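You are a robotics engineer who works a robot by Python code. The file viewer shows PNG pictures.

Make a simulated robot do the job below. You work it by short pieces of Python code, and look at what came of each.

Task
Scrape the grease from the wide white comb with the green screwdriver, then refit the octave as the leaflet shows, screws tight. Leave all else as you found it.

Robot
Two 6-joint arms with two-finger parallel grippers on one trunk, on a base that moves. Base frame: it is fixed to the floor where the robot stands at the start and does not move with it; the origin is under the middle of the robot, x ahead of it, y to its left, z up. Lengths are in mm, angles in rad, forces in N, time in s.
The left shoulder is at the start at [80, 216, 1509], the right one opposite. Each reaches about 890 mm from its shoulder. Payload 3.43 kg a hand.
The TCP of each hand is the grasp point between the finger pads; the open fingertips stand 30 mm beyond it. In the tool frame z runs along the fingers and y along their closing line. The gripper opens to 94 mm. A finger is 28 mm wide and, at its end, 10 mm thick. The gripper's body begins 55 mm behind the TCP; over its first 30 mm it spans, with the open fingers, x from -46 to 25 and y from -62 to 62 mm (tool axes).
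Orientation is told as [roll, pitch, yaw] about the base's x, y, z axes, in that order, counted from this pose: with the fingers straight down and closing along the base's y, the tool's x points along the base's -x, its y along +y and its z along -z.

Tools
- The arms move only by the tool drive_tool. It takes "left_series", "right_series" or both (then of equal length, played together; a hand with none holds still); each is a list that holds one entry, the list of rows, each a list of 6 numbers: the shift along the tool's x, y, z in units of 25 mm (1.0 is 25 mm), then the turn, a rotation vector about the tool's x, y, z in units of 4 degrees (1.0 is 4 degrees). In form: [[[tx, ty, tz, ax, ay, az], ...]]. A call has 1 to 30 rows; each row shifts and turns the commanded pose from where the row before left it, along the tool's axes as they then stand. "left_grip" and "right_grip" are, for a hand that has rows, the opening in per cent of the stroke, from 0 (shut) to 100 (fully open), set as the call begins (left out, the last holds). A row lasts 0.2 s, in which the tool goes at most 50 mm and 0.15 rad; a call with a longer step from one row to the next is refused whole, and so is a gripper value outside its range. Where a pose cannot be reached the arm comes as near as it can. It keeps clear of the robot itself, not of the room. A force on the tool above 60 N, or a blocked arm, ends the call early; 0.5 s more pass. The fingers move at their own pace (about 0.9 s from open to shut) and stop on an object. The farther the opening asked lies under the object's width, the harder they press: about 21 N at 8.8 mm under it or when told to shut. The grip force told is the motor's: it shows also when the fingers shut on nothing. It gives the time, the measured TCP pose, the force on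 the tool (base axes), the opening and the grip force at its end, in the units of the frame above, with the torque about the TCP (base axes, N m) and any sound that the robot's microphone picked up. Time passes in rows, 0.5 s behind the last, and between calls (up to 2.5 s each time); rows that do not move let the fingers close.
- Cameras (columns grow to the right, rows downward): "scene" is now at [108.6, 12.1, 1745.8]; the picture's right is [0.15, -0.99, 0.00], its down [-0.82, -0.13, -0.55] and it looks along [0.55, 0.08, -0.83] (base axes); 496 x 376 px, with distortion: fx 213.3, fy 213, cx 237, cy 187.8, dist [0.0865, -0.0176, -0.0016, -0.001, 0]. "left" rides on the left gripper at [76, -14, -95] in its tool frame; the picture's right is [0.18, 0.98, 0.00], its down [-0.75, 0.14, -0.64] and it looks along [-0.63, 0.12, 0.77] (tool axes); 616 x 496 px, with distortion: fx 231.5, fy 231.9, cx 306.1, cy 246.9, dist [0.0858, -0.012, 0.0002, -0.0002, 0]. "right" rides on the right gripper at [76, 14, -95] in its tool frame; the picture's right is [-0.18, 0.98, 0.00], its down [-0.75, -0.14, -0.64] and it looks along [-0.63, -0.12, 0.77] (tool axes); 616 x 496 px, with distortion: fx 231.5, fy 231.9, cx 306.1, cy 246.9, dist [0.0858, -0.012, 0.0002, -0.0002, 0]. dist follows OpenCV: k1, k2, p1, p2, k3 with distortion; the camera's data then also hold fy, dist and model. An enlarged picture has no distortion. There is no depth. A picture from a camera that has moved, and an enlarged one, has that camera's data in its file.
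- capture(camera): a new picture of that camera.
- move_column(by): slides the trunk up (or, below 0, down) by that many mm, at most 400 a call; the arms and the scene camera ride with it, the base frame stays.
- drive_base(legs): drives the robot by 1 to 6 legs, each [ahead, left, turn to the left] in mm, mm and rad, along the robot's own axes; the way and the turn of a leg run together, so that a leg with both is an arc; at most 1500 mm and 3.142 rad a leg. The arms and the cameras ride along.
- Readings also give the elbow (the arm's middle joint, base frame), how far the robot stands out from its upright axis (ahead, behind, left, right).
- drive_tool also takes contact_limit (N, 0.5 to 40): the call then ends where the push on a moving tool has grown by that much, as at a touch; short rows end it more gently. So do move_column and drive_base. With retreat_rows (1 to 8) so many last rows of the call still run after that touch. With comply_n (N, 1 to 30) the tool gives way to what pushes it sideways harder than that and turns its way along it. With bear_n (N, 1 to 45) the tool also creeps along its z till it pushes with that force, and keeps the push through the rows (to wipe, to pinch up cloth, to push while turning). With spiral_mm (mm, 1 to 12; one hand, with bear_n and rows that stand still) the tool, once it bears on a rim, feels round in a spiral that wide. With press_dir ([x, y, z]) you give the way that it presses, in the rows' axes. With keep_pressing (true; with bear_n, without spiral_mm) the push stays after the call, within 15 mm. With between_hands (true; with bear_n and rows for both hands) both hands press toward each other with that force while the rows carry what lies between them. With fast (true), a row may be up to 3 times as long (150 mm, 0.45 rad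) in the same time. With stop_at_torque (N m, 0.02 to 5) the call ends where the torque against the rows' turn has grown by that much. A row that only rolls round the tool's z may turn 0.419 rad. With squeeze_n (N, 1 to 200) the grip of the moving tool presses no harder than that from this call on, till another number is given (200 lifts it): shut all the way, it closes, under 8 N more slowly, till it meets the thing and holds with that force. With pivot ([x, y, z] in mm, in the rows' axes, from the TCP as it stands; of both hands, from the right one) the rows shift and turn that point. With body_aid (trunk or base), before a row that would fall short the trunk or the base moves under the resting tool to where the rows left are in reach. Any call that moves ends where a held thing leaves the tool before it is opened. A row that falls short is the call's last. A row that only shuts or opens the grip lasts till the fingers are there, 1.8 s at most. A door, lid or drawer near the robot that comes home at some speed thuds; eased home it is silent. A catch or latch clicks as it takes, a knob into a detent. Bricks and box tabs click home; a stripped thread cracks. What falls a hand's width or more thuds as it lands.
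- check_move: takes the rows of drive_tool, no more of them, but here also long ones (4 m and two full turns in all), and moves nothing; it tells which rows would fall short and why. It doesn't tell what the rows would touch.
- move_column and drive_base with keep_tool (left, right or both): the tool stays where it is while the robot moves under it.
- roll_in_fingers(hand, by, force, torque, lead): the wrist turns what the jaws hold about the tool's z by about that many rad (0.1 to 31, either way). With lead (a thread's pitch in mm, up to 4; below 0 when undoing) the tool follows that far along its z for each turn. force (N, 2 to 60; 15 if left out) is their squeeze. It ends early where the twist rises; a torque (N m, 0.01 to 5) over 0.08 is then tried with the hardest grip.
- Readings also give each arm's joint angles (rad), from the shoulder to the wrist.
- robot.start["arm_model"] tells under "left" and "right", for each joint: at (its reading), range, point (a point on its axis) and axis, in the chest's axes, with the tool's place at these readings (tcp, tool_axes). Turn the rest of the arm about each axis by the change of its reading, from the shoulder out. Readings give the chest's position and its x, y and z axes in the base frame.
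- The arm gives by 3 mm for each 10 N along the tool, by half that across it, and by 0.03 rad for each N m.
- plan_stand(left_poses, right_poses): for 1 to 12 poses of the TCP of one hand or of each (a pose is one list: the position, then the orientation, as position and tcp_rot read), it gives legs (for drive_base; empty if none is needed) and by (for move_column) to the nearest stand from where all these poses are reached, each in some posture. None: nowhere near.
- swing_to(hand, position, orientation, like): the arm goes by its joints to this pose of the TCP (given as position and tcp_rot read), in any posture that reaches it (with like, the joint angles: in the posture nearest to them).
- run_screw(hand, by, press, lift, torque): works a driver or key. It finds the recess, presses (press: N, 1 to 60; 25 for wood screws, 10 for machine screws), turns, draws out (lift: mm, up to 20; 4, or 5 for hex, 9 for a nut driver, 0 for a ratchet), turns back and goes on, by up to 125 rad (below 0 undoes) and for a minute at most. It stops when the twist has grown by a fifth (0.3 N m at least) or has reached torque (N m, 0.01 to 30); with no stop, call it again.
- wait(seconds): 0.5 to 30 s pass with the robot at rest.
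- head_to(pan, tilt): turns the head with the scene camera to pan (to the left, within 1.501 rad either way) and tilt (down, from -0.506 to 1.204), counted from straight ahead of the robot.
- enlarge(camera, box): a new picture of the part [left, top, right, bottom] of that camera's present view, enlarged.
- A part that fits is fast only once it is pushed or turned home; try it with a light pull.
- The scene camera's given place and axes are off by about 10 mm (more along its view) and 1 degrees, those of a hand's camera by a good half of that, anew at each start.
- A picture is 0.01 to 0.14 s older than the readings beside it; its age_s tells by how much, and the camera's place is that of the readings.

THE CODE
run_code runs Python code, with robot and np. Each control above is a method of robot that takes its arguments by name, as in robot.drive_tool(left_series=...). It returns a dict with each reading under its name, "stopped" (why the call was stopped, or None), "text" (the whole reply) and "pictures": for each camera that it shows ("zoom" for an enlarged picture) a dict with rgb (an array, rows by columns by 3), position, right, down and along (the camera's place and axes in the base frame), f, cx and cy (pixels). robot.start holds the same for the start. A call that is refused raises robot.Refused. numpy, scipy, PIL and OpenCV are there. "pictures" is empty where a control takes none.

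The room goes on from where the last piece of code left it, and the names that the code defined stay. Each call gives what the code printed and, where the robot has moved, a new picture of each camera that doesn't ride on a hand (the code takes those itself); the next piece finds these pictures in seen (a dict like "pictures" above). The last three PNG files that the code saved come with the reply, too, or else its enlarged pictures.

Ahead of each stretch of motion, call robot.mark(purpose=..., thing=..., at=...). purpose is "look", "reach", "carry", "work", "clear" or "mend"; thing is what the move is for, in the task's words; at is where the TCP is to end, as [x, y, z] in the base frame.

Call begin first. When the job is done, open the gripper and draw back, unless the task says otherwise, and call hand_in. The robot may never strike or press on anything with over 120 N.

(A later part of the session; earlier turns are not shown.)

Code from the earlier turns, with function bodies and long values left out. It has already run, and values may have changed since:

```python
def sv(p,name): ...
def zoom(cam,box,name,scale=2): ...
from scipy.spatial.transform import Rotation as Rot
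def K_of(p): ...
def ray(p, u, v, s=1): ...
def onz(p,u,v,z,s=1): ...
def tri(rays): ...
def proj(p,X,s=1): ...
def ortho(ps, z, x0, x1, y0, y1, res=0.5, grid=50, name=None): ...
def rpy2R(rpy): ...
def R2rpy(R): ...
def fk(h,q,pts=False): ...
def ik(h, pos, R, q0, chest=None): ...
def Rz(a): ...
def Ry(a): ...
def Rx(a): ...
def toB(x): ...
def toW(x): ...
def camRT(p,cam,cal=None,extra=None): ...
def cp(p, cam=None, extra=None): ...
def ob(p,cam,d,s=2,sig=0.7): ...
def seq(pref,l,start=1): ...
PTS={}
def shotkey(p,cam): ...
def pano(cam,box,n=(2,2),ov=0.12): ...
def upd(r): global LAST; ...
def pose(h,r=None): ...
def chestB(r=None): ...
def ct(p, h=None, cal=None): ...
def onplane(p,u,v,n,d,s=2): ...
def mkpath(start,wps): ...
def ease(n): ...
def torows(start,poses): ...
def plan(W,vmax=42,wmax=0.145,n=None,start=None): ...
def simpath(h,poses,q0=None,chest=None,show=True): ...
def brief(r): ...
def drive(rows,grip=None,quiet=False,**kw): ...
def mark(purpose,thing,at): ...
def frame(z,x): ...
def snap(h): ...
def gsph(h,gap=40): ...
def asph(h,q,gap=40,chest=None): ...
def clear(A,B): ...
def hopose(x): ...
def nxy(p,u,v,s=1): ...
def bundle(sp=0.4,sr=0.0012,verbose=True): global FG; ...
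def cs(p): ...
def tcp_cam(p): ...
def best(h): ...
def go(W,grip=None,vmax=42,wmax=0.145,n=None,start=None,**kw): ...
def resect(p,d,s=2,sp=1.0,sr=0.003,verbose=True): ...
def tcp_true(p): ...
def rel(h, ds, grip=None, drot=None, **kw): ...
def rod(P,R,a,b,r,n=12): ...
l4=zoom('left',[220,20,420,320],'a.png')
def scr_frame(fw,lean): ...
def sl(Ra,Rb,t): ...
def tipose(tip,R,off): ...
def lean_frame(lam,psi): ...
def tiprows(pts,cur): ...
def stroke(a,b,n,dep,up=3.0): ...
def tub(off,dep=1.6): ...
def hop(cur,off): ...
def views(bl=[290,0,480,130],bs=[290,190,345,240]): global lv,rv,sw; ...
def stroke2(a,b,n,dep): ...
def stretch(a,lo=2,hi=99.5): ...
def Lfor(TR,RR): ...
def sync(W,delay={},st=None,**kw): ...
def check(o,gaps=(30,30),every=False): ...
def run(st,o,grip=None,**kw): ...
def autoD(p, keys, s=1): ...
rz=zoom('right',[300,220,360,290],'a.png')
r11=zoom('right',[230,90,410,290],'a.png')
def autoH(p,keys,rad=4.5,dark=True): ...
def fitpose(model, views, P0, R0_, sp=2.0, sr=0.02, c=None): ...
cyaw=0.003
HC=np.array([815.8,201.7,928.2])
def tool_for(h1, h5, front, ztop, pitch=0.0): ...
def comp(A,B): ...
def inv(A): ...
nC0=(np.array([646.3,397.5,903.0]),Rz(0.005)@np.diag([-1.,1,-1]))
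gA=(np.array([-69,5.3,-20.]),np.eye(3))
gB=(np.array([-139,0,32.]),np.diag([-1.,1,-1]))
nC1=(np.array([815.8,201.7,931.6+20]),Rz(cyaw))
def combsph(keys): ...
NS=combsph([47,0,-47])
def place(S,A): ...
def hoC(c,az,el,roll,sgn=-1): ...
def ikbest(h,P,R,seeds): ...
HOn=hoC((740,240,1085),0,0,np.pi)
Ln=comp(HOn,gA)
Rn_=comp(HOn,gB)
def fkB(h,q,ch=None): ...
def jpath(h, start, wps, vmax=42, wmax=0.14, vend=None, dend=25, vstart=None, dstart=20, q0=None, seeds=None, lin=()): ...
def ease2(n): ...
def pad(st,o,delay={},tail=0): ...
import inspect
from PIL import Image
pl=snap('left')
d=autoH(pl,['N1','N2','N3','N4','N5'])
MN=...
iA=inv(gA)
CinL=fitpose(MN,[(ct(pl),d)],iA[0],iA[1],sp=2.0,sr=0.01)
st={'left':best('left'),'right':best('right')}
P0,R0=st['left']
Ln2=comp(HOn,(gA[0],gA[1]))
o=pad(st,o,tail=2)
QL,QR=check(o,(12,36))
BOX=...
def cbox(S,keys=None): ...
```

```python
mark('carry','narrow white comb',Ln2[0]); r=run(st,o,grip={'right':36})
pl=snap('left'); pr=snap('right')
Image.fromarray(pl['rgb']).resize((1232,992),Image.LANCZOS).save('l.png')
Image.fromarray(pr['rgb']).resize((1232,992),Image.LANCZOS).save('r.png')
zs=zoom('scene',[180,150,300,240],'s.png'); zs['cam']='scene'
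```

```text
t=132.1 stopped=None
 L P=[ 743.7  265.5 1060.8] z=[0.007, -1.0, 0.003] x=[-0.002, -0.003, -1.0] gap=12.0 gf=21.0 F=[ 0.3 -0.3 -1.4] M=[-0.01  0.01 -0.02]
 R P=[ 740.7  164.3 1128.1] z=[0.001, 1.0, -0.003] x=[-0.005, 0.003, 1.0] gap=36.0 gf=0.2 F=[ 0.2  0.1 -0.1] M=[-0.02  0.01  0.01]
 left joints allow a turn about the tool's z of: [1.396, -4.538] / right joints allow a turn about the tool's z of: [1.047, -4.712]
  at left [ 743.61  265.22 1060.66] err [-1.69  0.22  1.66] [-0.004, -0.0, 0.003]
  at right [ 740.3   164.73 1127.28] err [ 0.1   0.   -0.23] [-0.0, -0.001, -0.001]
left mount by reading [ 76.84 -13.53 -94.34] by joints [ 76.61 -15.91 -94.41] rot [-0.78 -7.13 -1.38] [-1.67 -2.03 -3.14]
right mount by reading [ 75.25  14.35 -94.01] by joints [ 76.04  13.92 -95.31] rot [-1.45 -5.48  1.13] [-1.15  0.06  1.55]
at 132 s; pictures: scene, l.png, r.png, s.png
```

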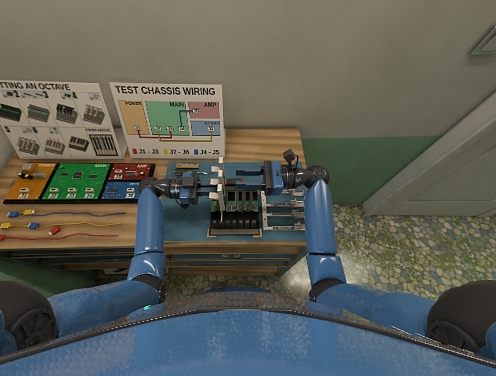

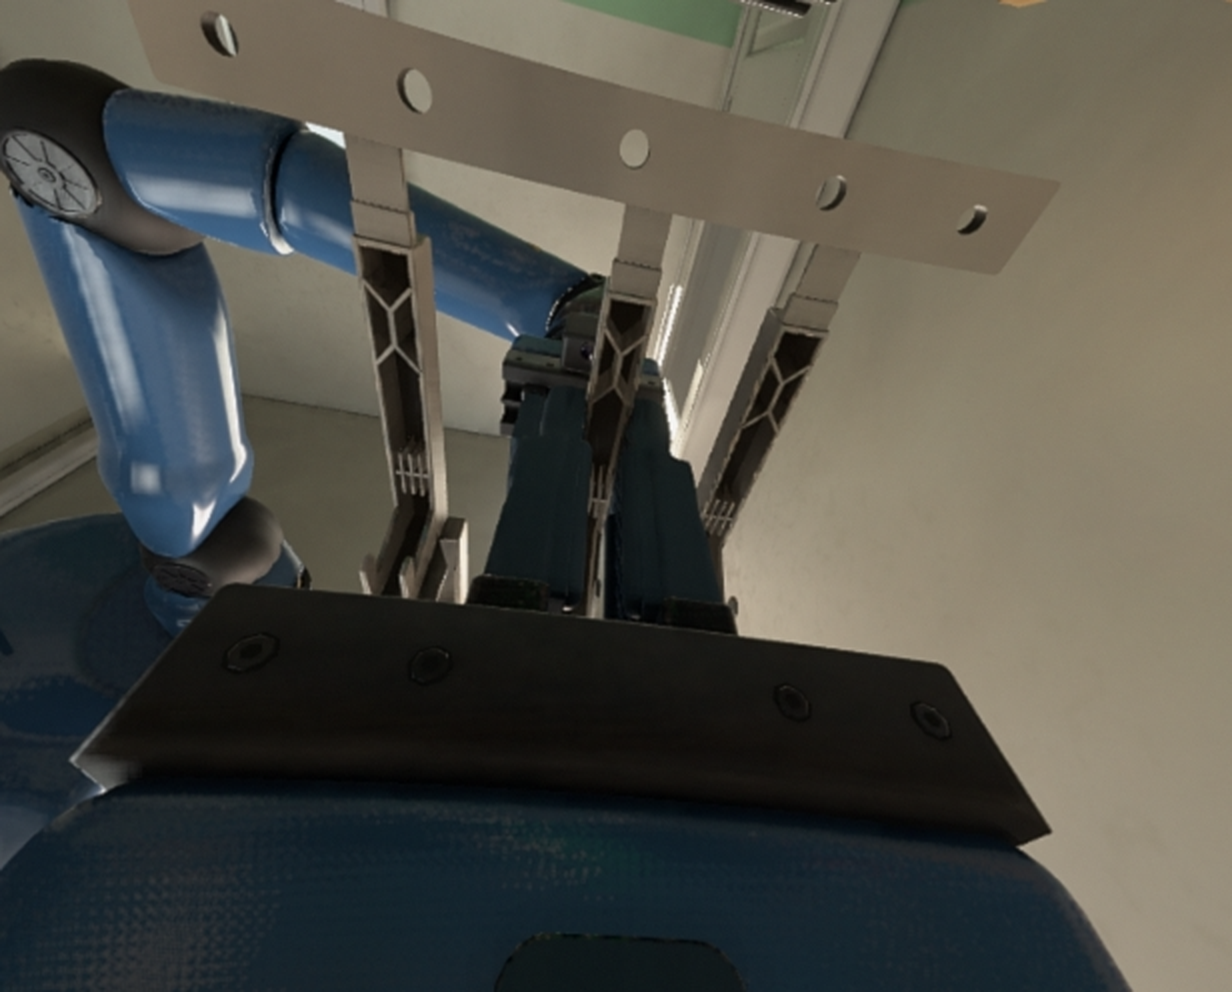

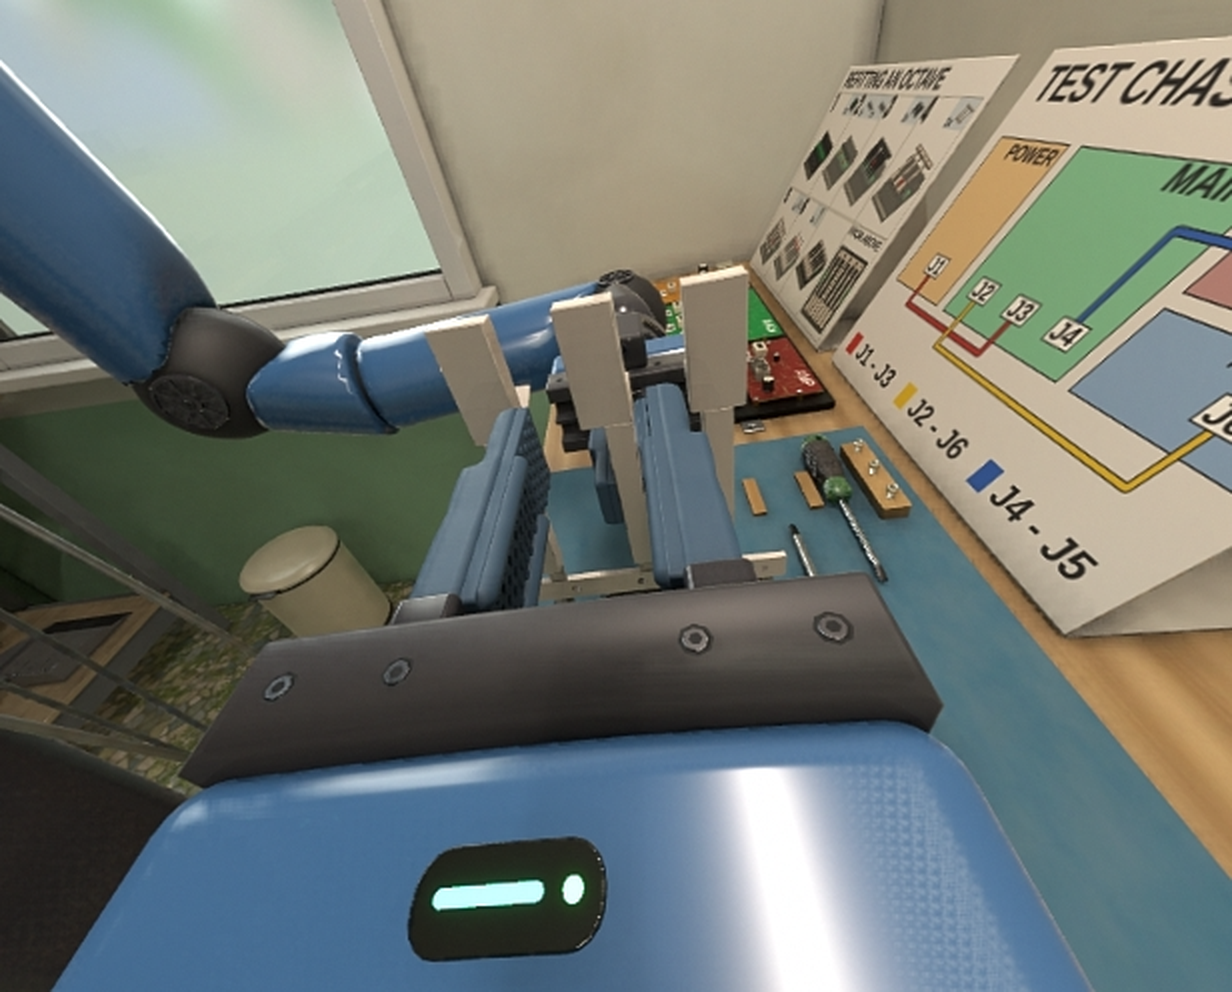

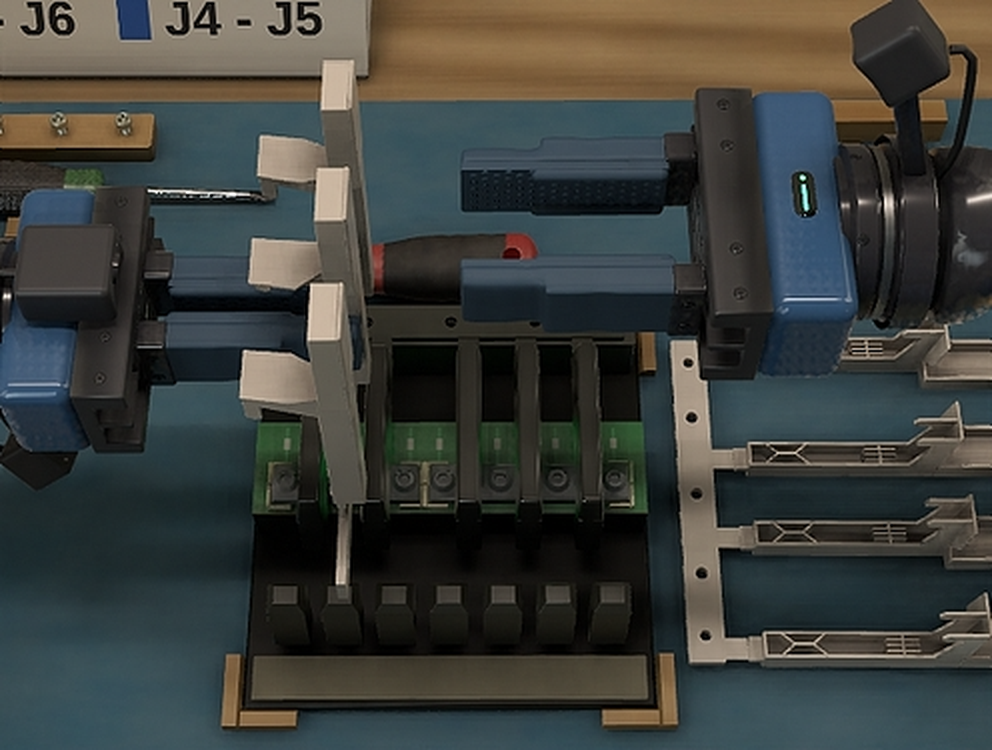

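```python
zr=zoom('right',[200,120,400,310],'r.png'); zr['cam']='right'
CW=comp(best('left'),CinL); print(CW)
def show(p,pts,name,s=2,col=(255,0,0)):
    from PIL import ImageDraw
    im=Image.fromarray(p['rgb']); im=im.resize((im.width*s,im.height*s),Image.LANCZOS); dr=ImageDraw.Draw(im)
    for uv in pts: dr.ellipse([uv[0]-2,uv[1]-2,uv[0]+2,uv[1]+2],outline=col)
    im.save(name)
iC=inv(CW); toC=lambda X:iC[0]+iC[1]@X
for k in ['nh1','nh2','nh3','nh4','nh5','nh6']:
    i0=inv(nC0); print(k,i0[0]+i0[1]@PTS[k])
heads=[np.array([x,y+dy,11.]) for x in(-163.6,-113.5) for y in(0,47.1,-47.1) for dy in(-11.1,11.1)]
show(zr,proj(cp(zr),[CW[0]+CW[1]@m for m in heads+list(MN.values())],2),'r.png')
show(zs,proj(cp(zs),[CW[0]+CW[1]@m for m in heads+list(MN.values())],2),'s.png')
```

```text
(array([738.5 , 245.66, 991.48]), array([[-0.,  1., -0.],
       [-0., -0., -1.],
       [-1., -0.,  0.]]))
nh1 [-163.49   57.91    0.26]
nh2 [-163.45   35.74   -0.25]
nh3 [-163.51   10.75   -0.  ]
nh4 [-163.54  -11.49   -0.11]
nh5 [-163.62  -36.68    0.14]
nh6 [-163.56  -58.64    0.01]
at 132 s; pictures: r.png, s.png
```

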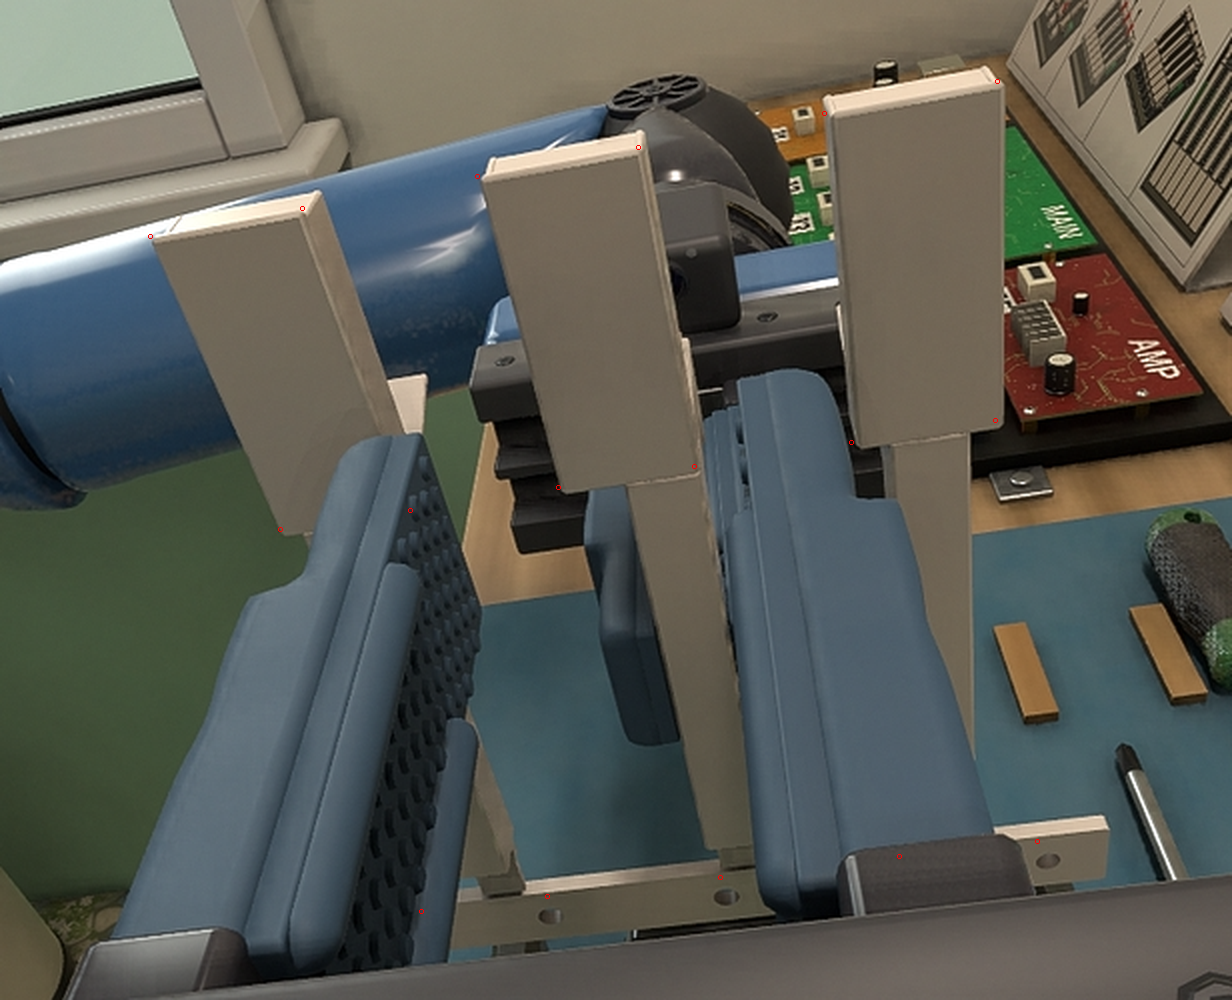

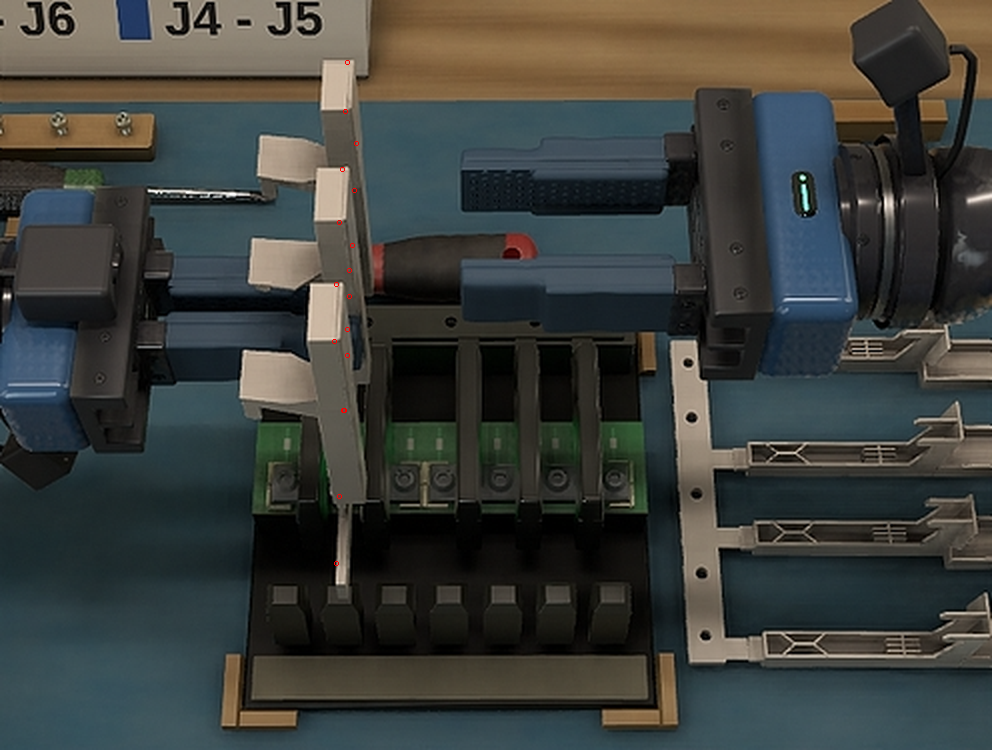

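```python
MN.update({'t1':np.array([0,70,3.]),'t3':np.array([0,0,3.]),'t4':np.array([0,-40,3.]),'t2':np.array([0,40,3.]),'t5':np.array([0,-70,3.])})
for nm,y in (('a',-47.1),('b',0),('c',47.1)):
    for e,x in (('f',-163.8),('r',-113.5)):
        MN[nm+e+'0']=np.array([x,y-11.1,11.]); MN[nm+e+'1']=np.array([x,y+11.1,11.])
dR={'t4':(551,915),'t3':(727,897),'t1':(1048,860),'af0':(154,240),'af1':(305,213),'bf0':(482,181),'bf1':(643,152),'br0':(563,493),'br1':(699,475),'cf0':(830,118),'cf1':(1003,88),'cr0':(857,448),'cr1':(1002,427)}
BR=best('right'); G=comp(inv(BR),CW)
CinR=fitpose(MN,[(ct(zr),dR)],G[0],G[1],sp=2.0,sr=0.01)
print(G[0],CinR[0],Rot.from_matrix(CinR[1]@G[1].T).as_rotvec())
tgt=comp(comp(BR,CinR),gB); print('target',tgt[0],Rot.from_matrix(tgt[1]@BR[1].T).as_rotvec(),'now',BR[0])
print('head mid in R tool',CinR[0]+CinR[1]@np.array([-139,0,11.]))
```

```text
fit [-0.22  0.91 -1.45] [-5.23 -6.26 -3.02] res [-0.23  0.02 -0.63 -0.65 -0.3   0.24  0.36  0.58  0.5   0.22 -0.42  0.18
 -0.12 -0.11 -0.01  0.53  0.28 -0.87  0.12 -0.27  0.1  -1.15  0.05  0.86
 -0.18  0.42]
[-135.52   -1.94   81.4 ] [-135.82   -0.65   79.32] [-0.01 -0.01 -0.  ]
target [ 739.3   213.06 1130.52] [-0.01 -0.   -0.01] now [ 740.3   164.73 1127.28]
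head mid in R tool [ 3.26 -0.74 69.32]
at 132 s; pictures: none, as the robot has not moved
```

```python
pics={k:v for k,v in globals().items() if isinstance(v,dict) and 'rgb' in v}
for k,v in pics.items():
    q=cp(v) if 'cam' in v else None
    if q is None: continue
    uv=proj(q,[675,201,935])[0]; dd=(np.array([675,201,935])-q['position'])
    print(k,v['cam'],v['rgb'].shape[:2],np.round(q['position']),np.round(uv),round(dd@q['along']))
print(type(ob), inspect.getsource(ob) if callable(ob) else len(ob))
```

```text
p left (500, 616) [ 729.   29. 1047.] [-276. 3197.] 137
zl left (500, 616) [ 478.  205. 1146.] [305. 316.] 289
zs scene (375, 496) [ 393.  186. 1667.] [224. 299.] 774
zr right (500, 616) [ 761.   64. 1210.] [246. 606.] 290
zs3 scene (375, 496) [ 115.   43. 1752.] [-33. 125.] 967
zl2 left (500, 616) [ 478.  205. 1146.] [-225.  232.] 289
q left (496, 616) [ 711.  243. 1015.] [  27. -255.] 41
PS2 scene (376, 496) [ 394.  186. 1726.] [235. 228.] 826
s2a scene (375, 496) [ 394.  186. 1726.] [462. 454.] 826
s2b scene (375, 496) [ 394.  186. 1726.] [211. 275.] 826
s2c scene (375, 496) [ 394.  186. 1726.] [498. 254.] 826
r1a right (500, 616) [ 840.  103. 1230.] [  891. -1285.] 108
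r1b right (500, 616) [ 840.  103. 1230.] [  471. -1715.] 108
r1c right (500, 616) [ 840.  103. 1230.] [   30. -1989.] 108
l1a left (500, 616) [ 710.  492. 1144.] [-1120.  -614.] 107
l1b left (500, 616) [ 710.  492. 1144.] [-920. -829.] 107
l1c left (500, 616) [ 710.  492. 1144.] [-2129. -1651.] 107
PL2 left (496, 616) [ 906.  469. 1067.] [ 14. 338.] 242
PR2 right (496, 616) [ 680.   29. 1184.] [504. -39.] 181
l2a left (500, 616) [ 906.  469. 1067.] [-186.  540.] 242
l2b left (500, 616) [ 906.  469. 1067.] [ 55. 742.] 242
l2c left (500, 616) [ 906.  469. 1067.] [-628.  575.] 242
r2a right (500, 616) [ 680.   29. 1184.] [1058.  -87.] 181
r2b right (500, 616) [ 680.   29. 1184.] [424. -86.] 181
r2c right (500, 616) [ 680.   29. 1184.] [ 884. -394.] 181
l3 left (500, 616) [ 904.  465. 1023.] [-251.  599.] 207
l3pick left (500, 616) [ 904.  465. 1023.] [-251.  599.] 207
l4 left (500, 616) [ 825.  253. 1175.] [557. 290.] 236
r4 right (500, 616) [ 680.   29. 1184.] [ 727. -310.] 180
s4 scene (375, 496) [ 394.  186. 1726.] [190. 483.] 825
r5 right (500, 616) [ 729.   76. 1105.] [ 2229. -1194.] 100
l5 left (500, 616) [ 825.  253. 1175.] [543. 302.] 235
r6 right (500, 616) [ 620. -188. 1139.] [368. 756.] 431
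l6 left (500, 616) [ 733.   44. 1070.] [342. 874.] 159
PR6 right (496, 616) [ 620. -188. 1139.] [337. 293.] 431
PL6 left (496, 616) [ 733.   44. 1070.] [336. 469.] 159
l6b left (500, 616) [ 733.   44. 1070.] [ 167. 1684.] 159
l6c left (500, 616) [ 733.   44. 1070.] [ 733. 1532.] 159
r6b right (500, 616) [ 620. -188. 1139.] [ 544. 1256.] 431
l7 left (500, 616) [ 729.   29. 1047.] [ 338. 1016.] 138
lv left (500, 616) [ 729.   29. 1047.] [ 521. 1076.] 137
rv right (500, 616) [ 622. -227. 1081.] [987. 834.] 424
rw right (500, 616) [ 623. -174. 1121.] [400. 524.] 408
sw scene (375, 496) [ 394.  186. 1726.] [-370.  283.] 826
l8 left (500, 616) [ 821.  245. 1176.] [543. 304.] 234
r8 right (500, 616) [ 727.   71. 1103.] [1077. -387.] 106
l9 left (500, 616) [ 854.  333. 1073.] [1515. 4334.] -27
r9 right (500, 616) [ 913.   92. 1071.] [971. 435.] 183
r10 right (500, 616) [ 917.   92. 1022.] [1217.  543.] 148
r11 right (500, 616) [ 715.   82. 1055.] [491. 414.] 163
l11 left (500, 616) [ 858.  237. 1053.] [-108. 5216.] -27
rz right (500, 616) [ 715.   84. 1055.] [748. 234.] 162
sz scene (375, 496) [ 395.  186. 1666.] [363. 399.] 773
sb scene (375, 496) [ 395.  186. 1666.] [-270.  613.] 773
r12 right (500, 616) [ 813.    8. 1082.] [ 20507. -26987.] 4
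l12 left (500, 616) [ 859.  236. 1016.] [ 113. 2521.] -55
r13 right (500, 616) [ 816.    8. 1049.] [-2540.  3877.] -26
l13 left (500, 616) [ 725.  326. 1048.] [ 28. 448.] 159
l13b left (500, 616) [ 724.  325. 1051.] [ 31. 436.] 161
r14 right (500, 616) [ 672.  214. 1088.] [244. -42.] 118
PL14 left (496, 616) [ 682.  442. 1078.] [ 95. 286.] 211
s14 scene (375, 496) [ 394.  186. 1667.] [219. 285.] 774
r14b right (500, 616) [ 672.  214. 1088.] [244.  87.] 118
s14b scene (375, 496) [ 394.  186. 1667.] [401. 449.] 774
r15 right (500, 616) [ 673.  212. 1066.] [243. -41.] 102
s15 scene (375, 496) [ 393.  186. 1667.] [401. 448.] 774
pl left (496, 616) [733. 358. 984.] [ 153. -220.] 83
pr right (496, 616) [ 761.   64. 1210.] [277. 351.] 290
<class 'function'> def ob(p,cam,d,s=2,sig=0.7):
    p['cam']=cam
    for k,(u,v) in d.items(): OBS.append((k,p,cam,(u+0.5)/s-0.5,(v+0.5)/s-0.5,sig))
at 132 s; pictures: none, as the robot has not moved
```

```python
gp=[np.array([674.8,201.3+23.55*k,941.6]) for k in range(-3,4)]
def crop(p,pts,name,s=5,m=45):
    from PIL import ImageDraw
    uv=proj(cs(p),pts); x0,y0=np.maximum(uv.min(0)-m,0).astype(int); x1,y1=(uv.max(0)+m).astype(int)
    im=Image.fromarray(p['rgb']).crop((x0,y0,x1,y1)); s=max(1,min(s,1300//im.width,1100//im.height)); im=im.resize((im.width*s,im.height*s),Image.LANCZOS)
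    im=Image.fromarray((255*(np.array(im)/255.)**0.65).astype(np.uint8)); dr=ImageDraw.Draw(im)
    for a in (uv-[x0,y0]+0.5)*s-0.5: dr.ellipse([a[0]-2,a[1]-2,a[0]+2,a[1]+2],outline=(255,0,0))
    im.save(name); print(name,x0,y0,s)
crop(rz,gp,'a.png',m=120); crop(r11,gp,'b.png',m=90); crop(l4,gp,'c.png',m=80)
```

```text
a.png 613 0 1
b.png 394 77 1
c.png 428 103 2
at 132 s; pictures: a.png, b.png, c.png
```

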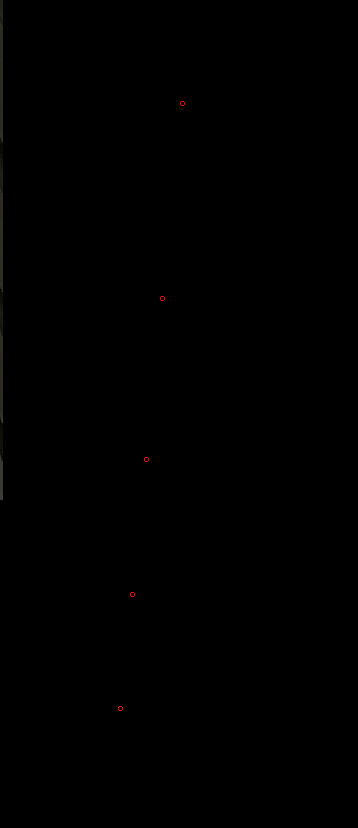

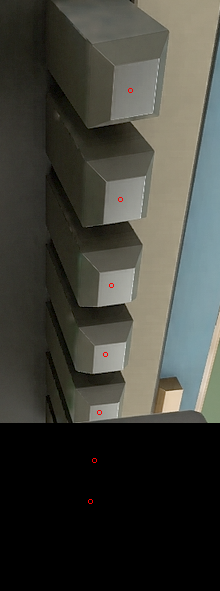

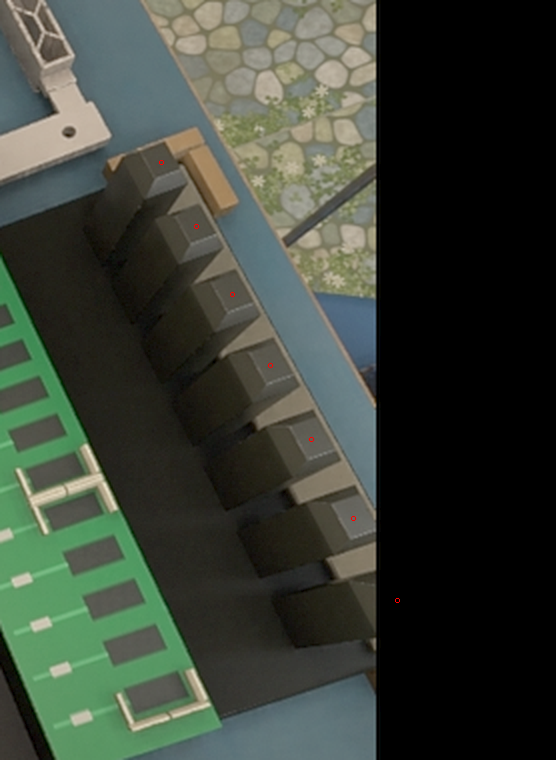

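```python
za=zoom('scene',[204,152,234,202],'a.png'); za['cam']='scene'
zb=zoom('scene',[258,180,312,236],'b.png'); zb['cam']='scene'
zc=zoom('right',[372,25,512,170],'c.png'); zc['cam']='right'
```

```text
at 132 s; pictures: a.png, b.png, c.png
```

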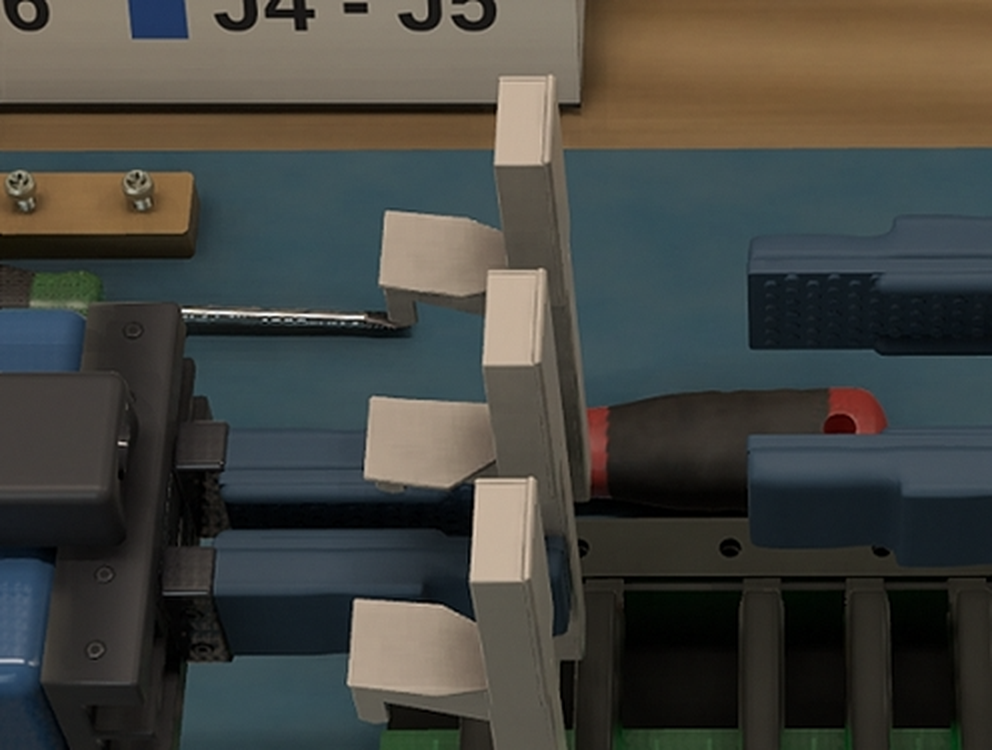

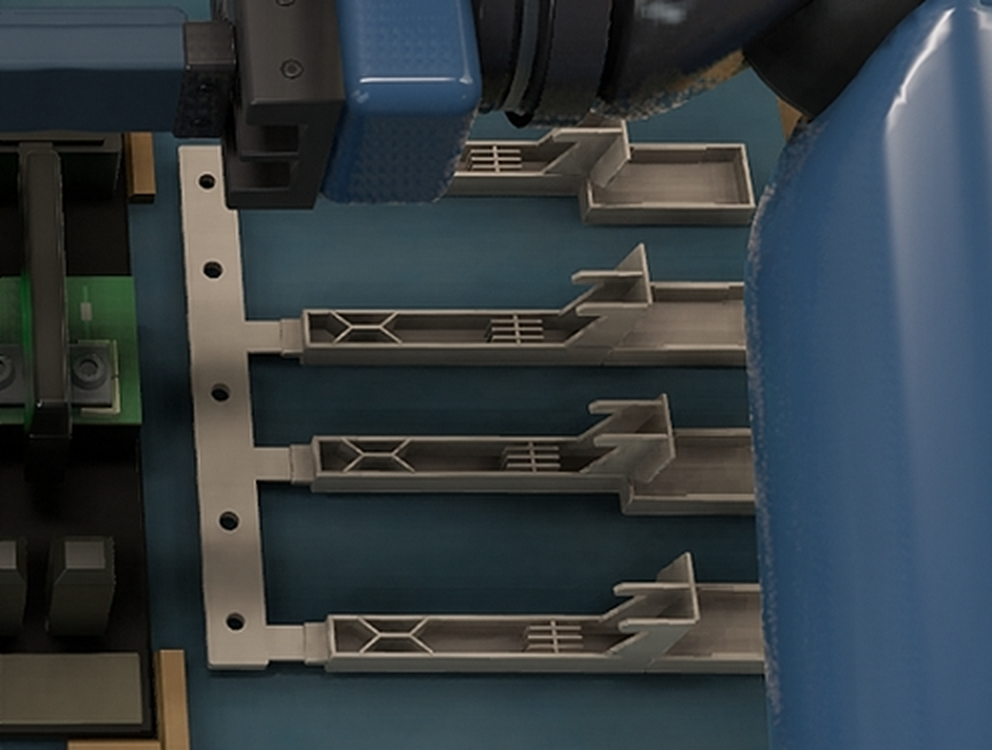

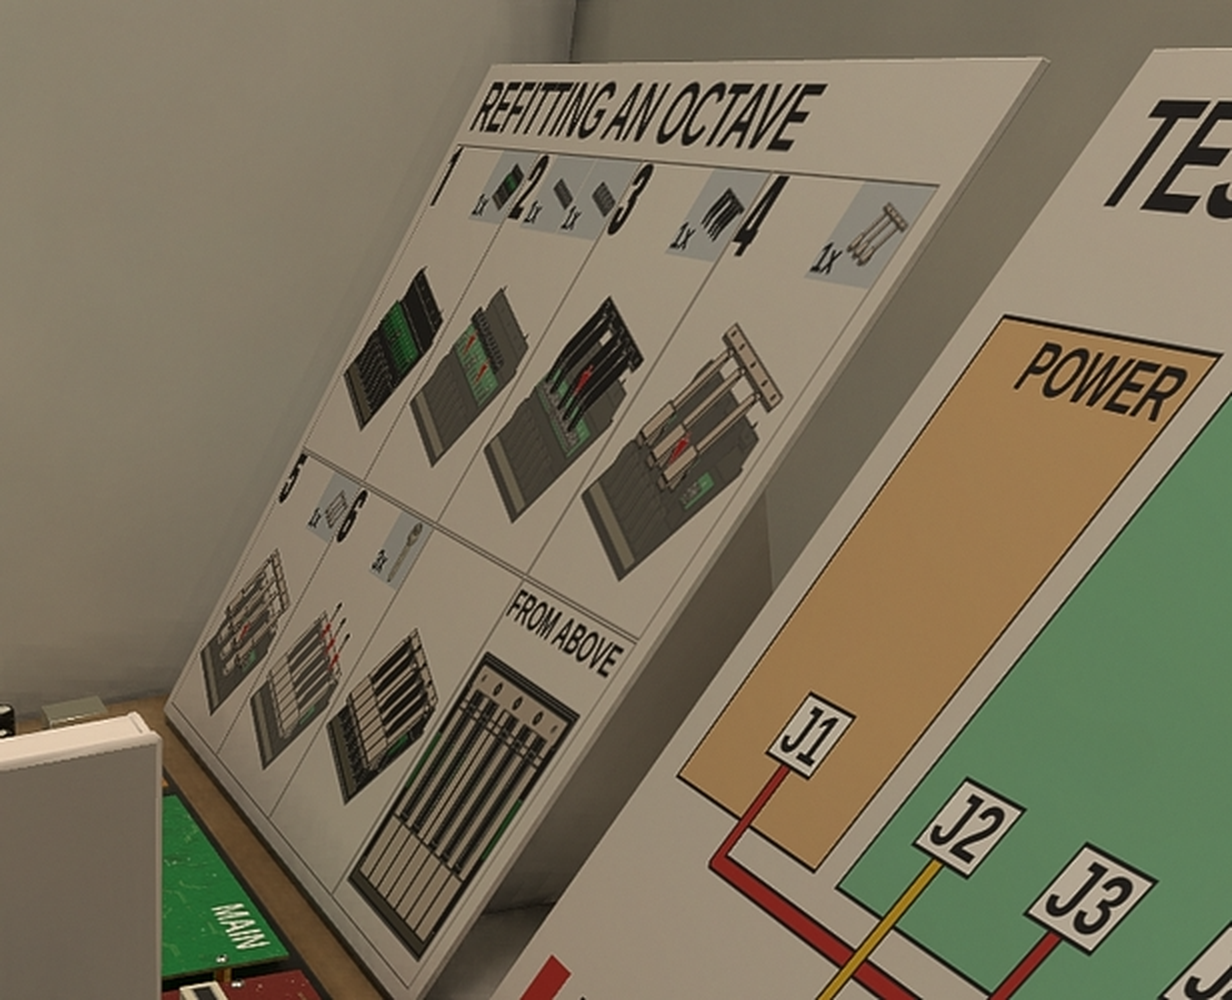

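```python
q=cs(r11)
# post section from the earlier close picture (crop offset 394,77)
for nm,uv in dict(t1=(110,65),t2=(159,59),t3=(152,118),t4=(110,120)).items():
    print(nm,onz(q,uv[0]+394,uv[1]+77,941.6))
for nm,uv in dict(c1=(92,46),c2=(169,31),c3=(155,123),c4=(87,128)).items():
    print(nm,[np.round(onz(q,uv[0]+394,uv[1]+77,z),1).tolist() for z in (936,934,932)])
def gfront(phi,xc=-150.5,zc=0.,y=0.):
    z=np.array([np.sin(phi),0,-np.cos(phi)]); x=np.array([-np.cos(phi),0,-np.sin(phi)])
    return (np.array([xc,y,zc])-30*z+13.5*x,frame(z,x))
def Cpose(z,pitch,du=0,dv=0): return (np.array([HC[0]+du,HC[1]+dv,z]),Rz(cyaw)@Ry(pitch))
print(Ry(0.1)@[-1,0,0])
ch=chestB()
for phi in (0,8,12,16):
    g=gfront(np.radians(phi)); s=''
    for z,pt in((931.7,0),(947,0),(950,3),(955,6),(965,12),(975,20)):
        T=comp(Cpose(z,np.radians(pt)),g); qq,e=ik('right',T[0],T[1],[-0.64,0.12,0,1.87,0,-1.99,0.64],ch); s+=' | %.2f e%.0f'%(qq[5],e)
    print(phi,np.round(g[0],1),s,qq)
```

```text
t1 [678.97 125.11 941.6 ]
t2 [670.22 125.58 941.6 ]
t3 [670.17 136.83 941.6 ]
t4 [678.21 135.81 941.6 ]
c1 [[680.8, 123.1, 936.0], [680.2, 123.8, 934.0], [679.7, 124.4, 932.0]]
c2 [[666.8, 122.8, 936.0], [666.0, 123.5, 934.0], [665.2, 124.2, 932.0]]
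c3 [[667.2, 140.7, 936.0], [666.4, 141.7, 934.0], [665.6, 142.7, 932.0]]
c4 [[681.0, 139.4, 936.0], [680.4, 140.4, 934.0], [679.8, 141.3, 932.0]]
[-1.   0.   0.1]
0 [-164.    0.   30.]  | -1.94 e0 | -1.98 e0 | -2.01 e9 | -2.01 e23 | -2.01 e51 | -2.01 e84 [-0.55  0.13  0.    1.94  0.27 -2.01  0.71]
8 [-168.     0.    27.8]  | -1.83 e0 | -1.88 e0 | -1.95 e0 | -2.01 e4 | -2.01 e32 | -2.01 e67 [-0.59  0.1   0.    2.02  0.16 -2.01  0.68]
12 [-169.9    0.    26.5]  | -1.77 e0 | -1.82 e0 | -1.90 e0 | -1.98 e0 | -2.01 e23 | -2.01 e58 [-0.62  0.08  0.    2.05  0.11 -2.01  0.68]
16 [-171.7    0.    25.1]  | -1.71 e0 | -1.76 e0 | -1.84 e0 | -1.92 e0 | -2.01 e14 | -2.01 e49 [-0.64  0.07  0.    2.08  0.05 -2.01  0.67]
at 132 s; pictures: none, as the robot has not moved
```

```python
gB2=gfront(0,xc=-151,zc=-2)
BR=best('right'); tgt=comp(comp(BR,CinR),gB2); print(tgt[0])
mid=tgt[0]-tgt[1][:,2]*24
mark('reach','narrow white comb',tgt[0])
st={'right':BR}; o=pad(st,{'right':jpath('right',BR,[(mid,tgt[1]),tgt],vmax=25,vend=8,dend=12,lin=(0,1))},tail=1); print(len(o['right']))
r=run(st,o)
zr=zoom('right',[200,120,400,310],'r.png'); zr['cam']='right'
zs=zoom('scene',[196,146,256,206],'s.png'); zs['cam']='scene'
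```

```text
[ 739.26  217.34 1155.97]
6
t=133.3 stopped=None
 L P=[ 743.9  265.6 1060.6] z=[0.007, -1.0, 0.002] x=[-0.004, -0.002, -1.0] gap=12.0 gf=20.9 F=[ 0.5 -0.8 -0.8] M=[0.03 0.01 0.  ]
 R P=[ 740.3  216.6 1157.6] z=[0.01, 1.0, -0.003] x=[-0.005, 0.003, 1.0] gap=36.0 gf=0.2 F=[ 0.2 -0.2  0.1] M=[-0.01 -0.02  0.  ]
 right joints allow a turn about the tool's z of: [1.047, -4.887]
  at right [ 739.78  217.68 1158.34] err [0.52 0.34 2.37] [0.007, 0.001, -0.001]
at 133 s; pictures: scene, r.png, s.png
```

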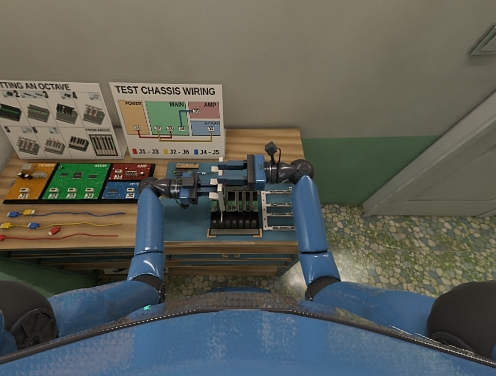

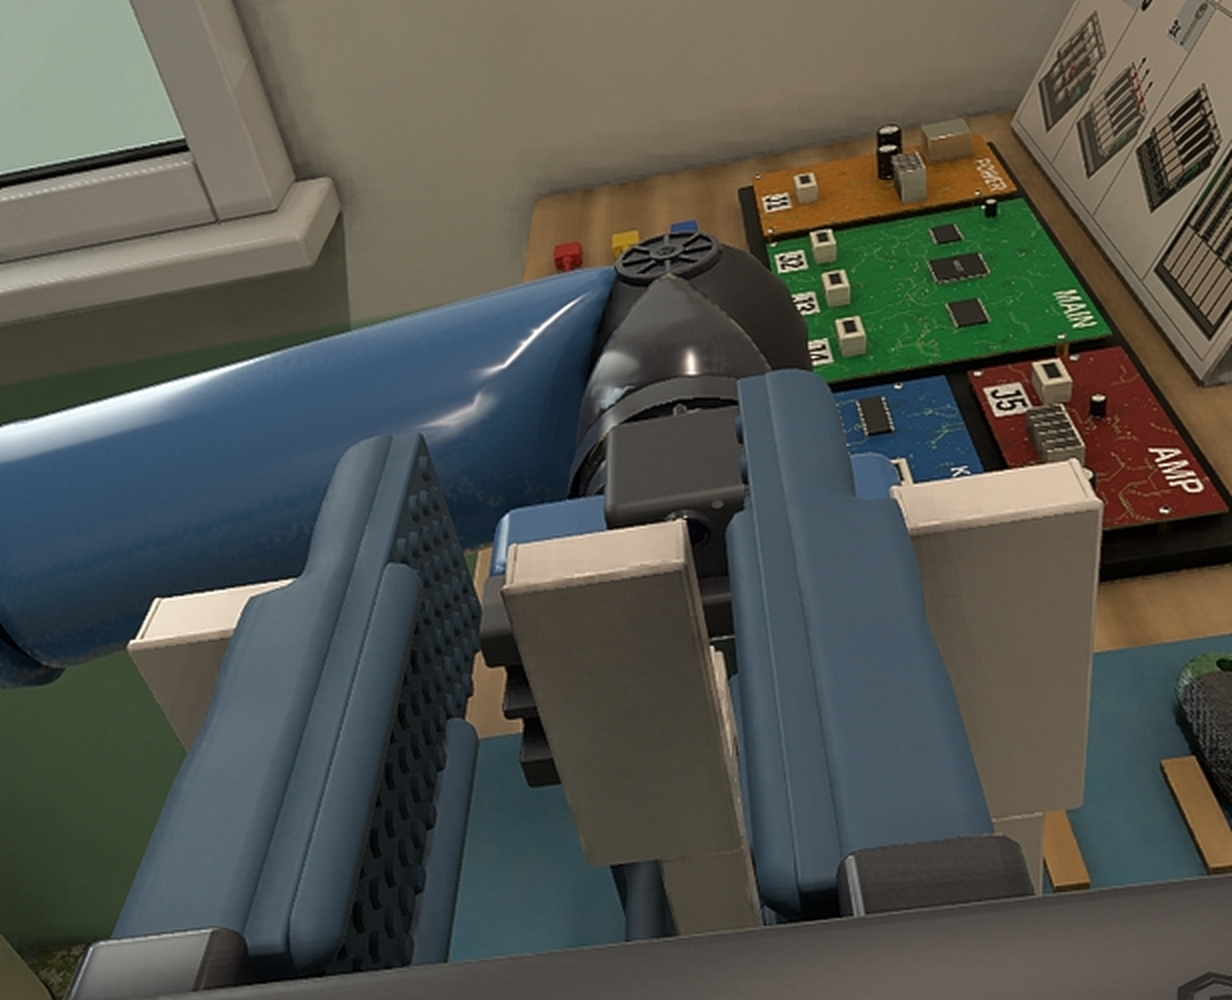

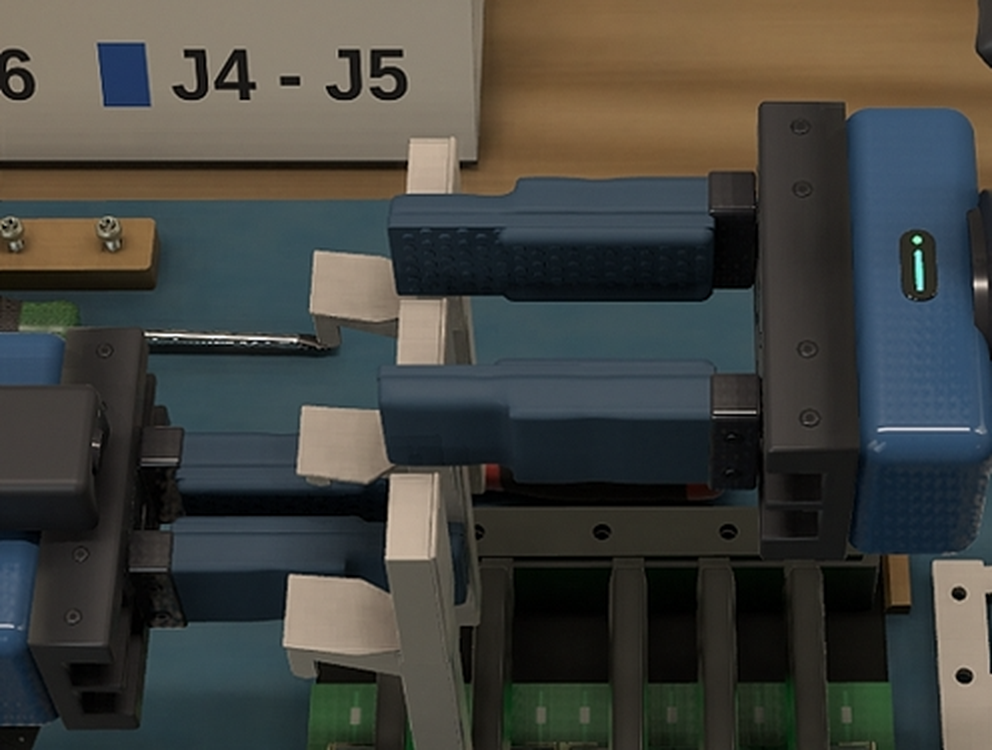

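```python
dR={'bf0':(502,592),'bf1':(686,567),'br0':(587,865),'br1':(739,852),'af0':(128,648),'cf1':(1103,508),'cr1':(1082,808)}
BR=best('right'); G=comp(inv(BR),comp(best('left'),CinL))
G2=inv(gB2)
CinR=fitpose(MN,[(ct(zr),dR)],G2[0],G2[1],sp=2.0,sr=0.008)
print(G[0],G2[0],CinR[0]); 
for k in('bf0','bf1'): print(k,CinR[0]+CinR[1]@MN[k])
```

```text
fit [-1.28 -1.05 -0.46] [-1.74  2.21  2.61] res [-0.52  0.72  0.36 -0.13  0.6   1.11  1.13 -1.5  -0.36 -0.61 -0.19 -0.44
 -0.81  0.84]
[-166.97   -1.54   28.74] [-164.5    0.    28. ] [-165.73   -1.4    27.87]
bf0 [ -1.93 -12.09  16.52]
bf1 [-1.98 10.11 16.48]
at 133 s; pictures: none, as the robot has not moved
```

```python
R_=pose('right')[1]
r=rel('right',[R_@[-1.3,-1.0,0],[0,0,0],[0,0,0]],grip=0)
pl=snap('left'); Image.fromarray(pl['rgb']).resize((1232,992),Image.LANCZOS).save('l.png')
zr=zoom('right',[200,120,400,310],'r.png'); zr['cam']='right'
```

```text
t=134.0 stopped=None
 L P=[ 743.9  265.6 1060.6] z=[0.006, -1.0, 0.002] x=[-0.005, -0.002, -1.0] gap=12.0 gf=21.4 F=[0.6 0.3 0.2] M=[-0.    0.03 -0.02]
 R P=[ 739.3  216.8 1156. ] z=[0.009, 1.0, -0.012] x=[-0.005, 0.012, 1.0] gap=22.1 gf=21.1 F=[-0.3 -0.4  0.5] M=[0.04 0.02 0.01]
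 right joints allow a turn about the tool's z of: [1.047, -4.887]
  at [ 738.69  217.57 1155.31]
left mount by reading [ 75.95 -14.36 -93.86] by joints [ 74.88 -15.79 -94.08] rot [-0.27 -4.17 -1.09] [-1.68 -1.23 -1.78]
at 134 s; pictures: scene, l.png, r.png
```

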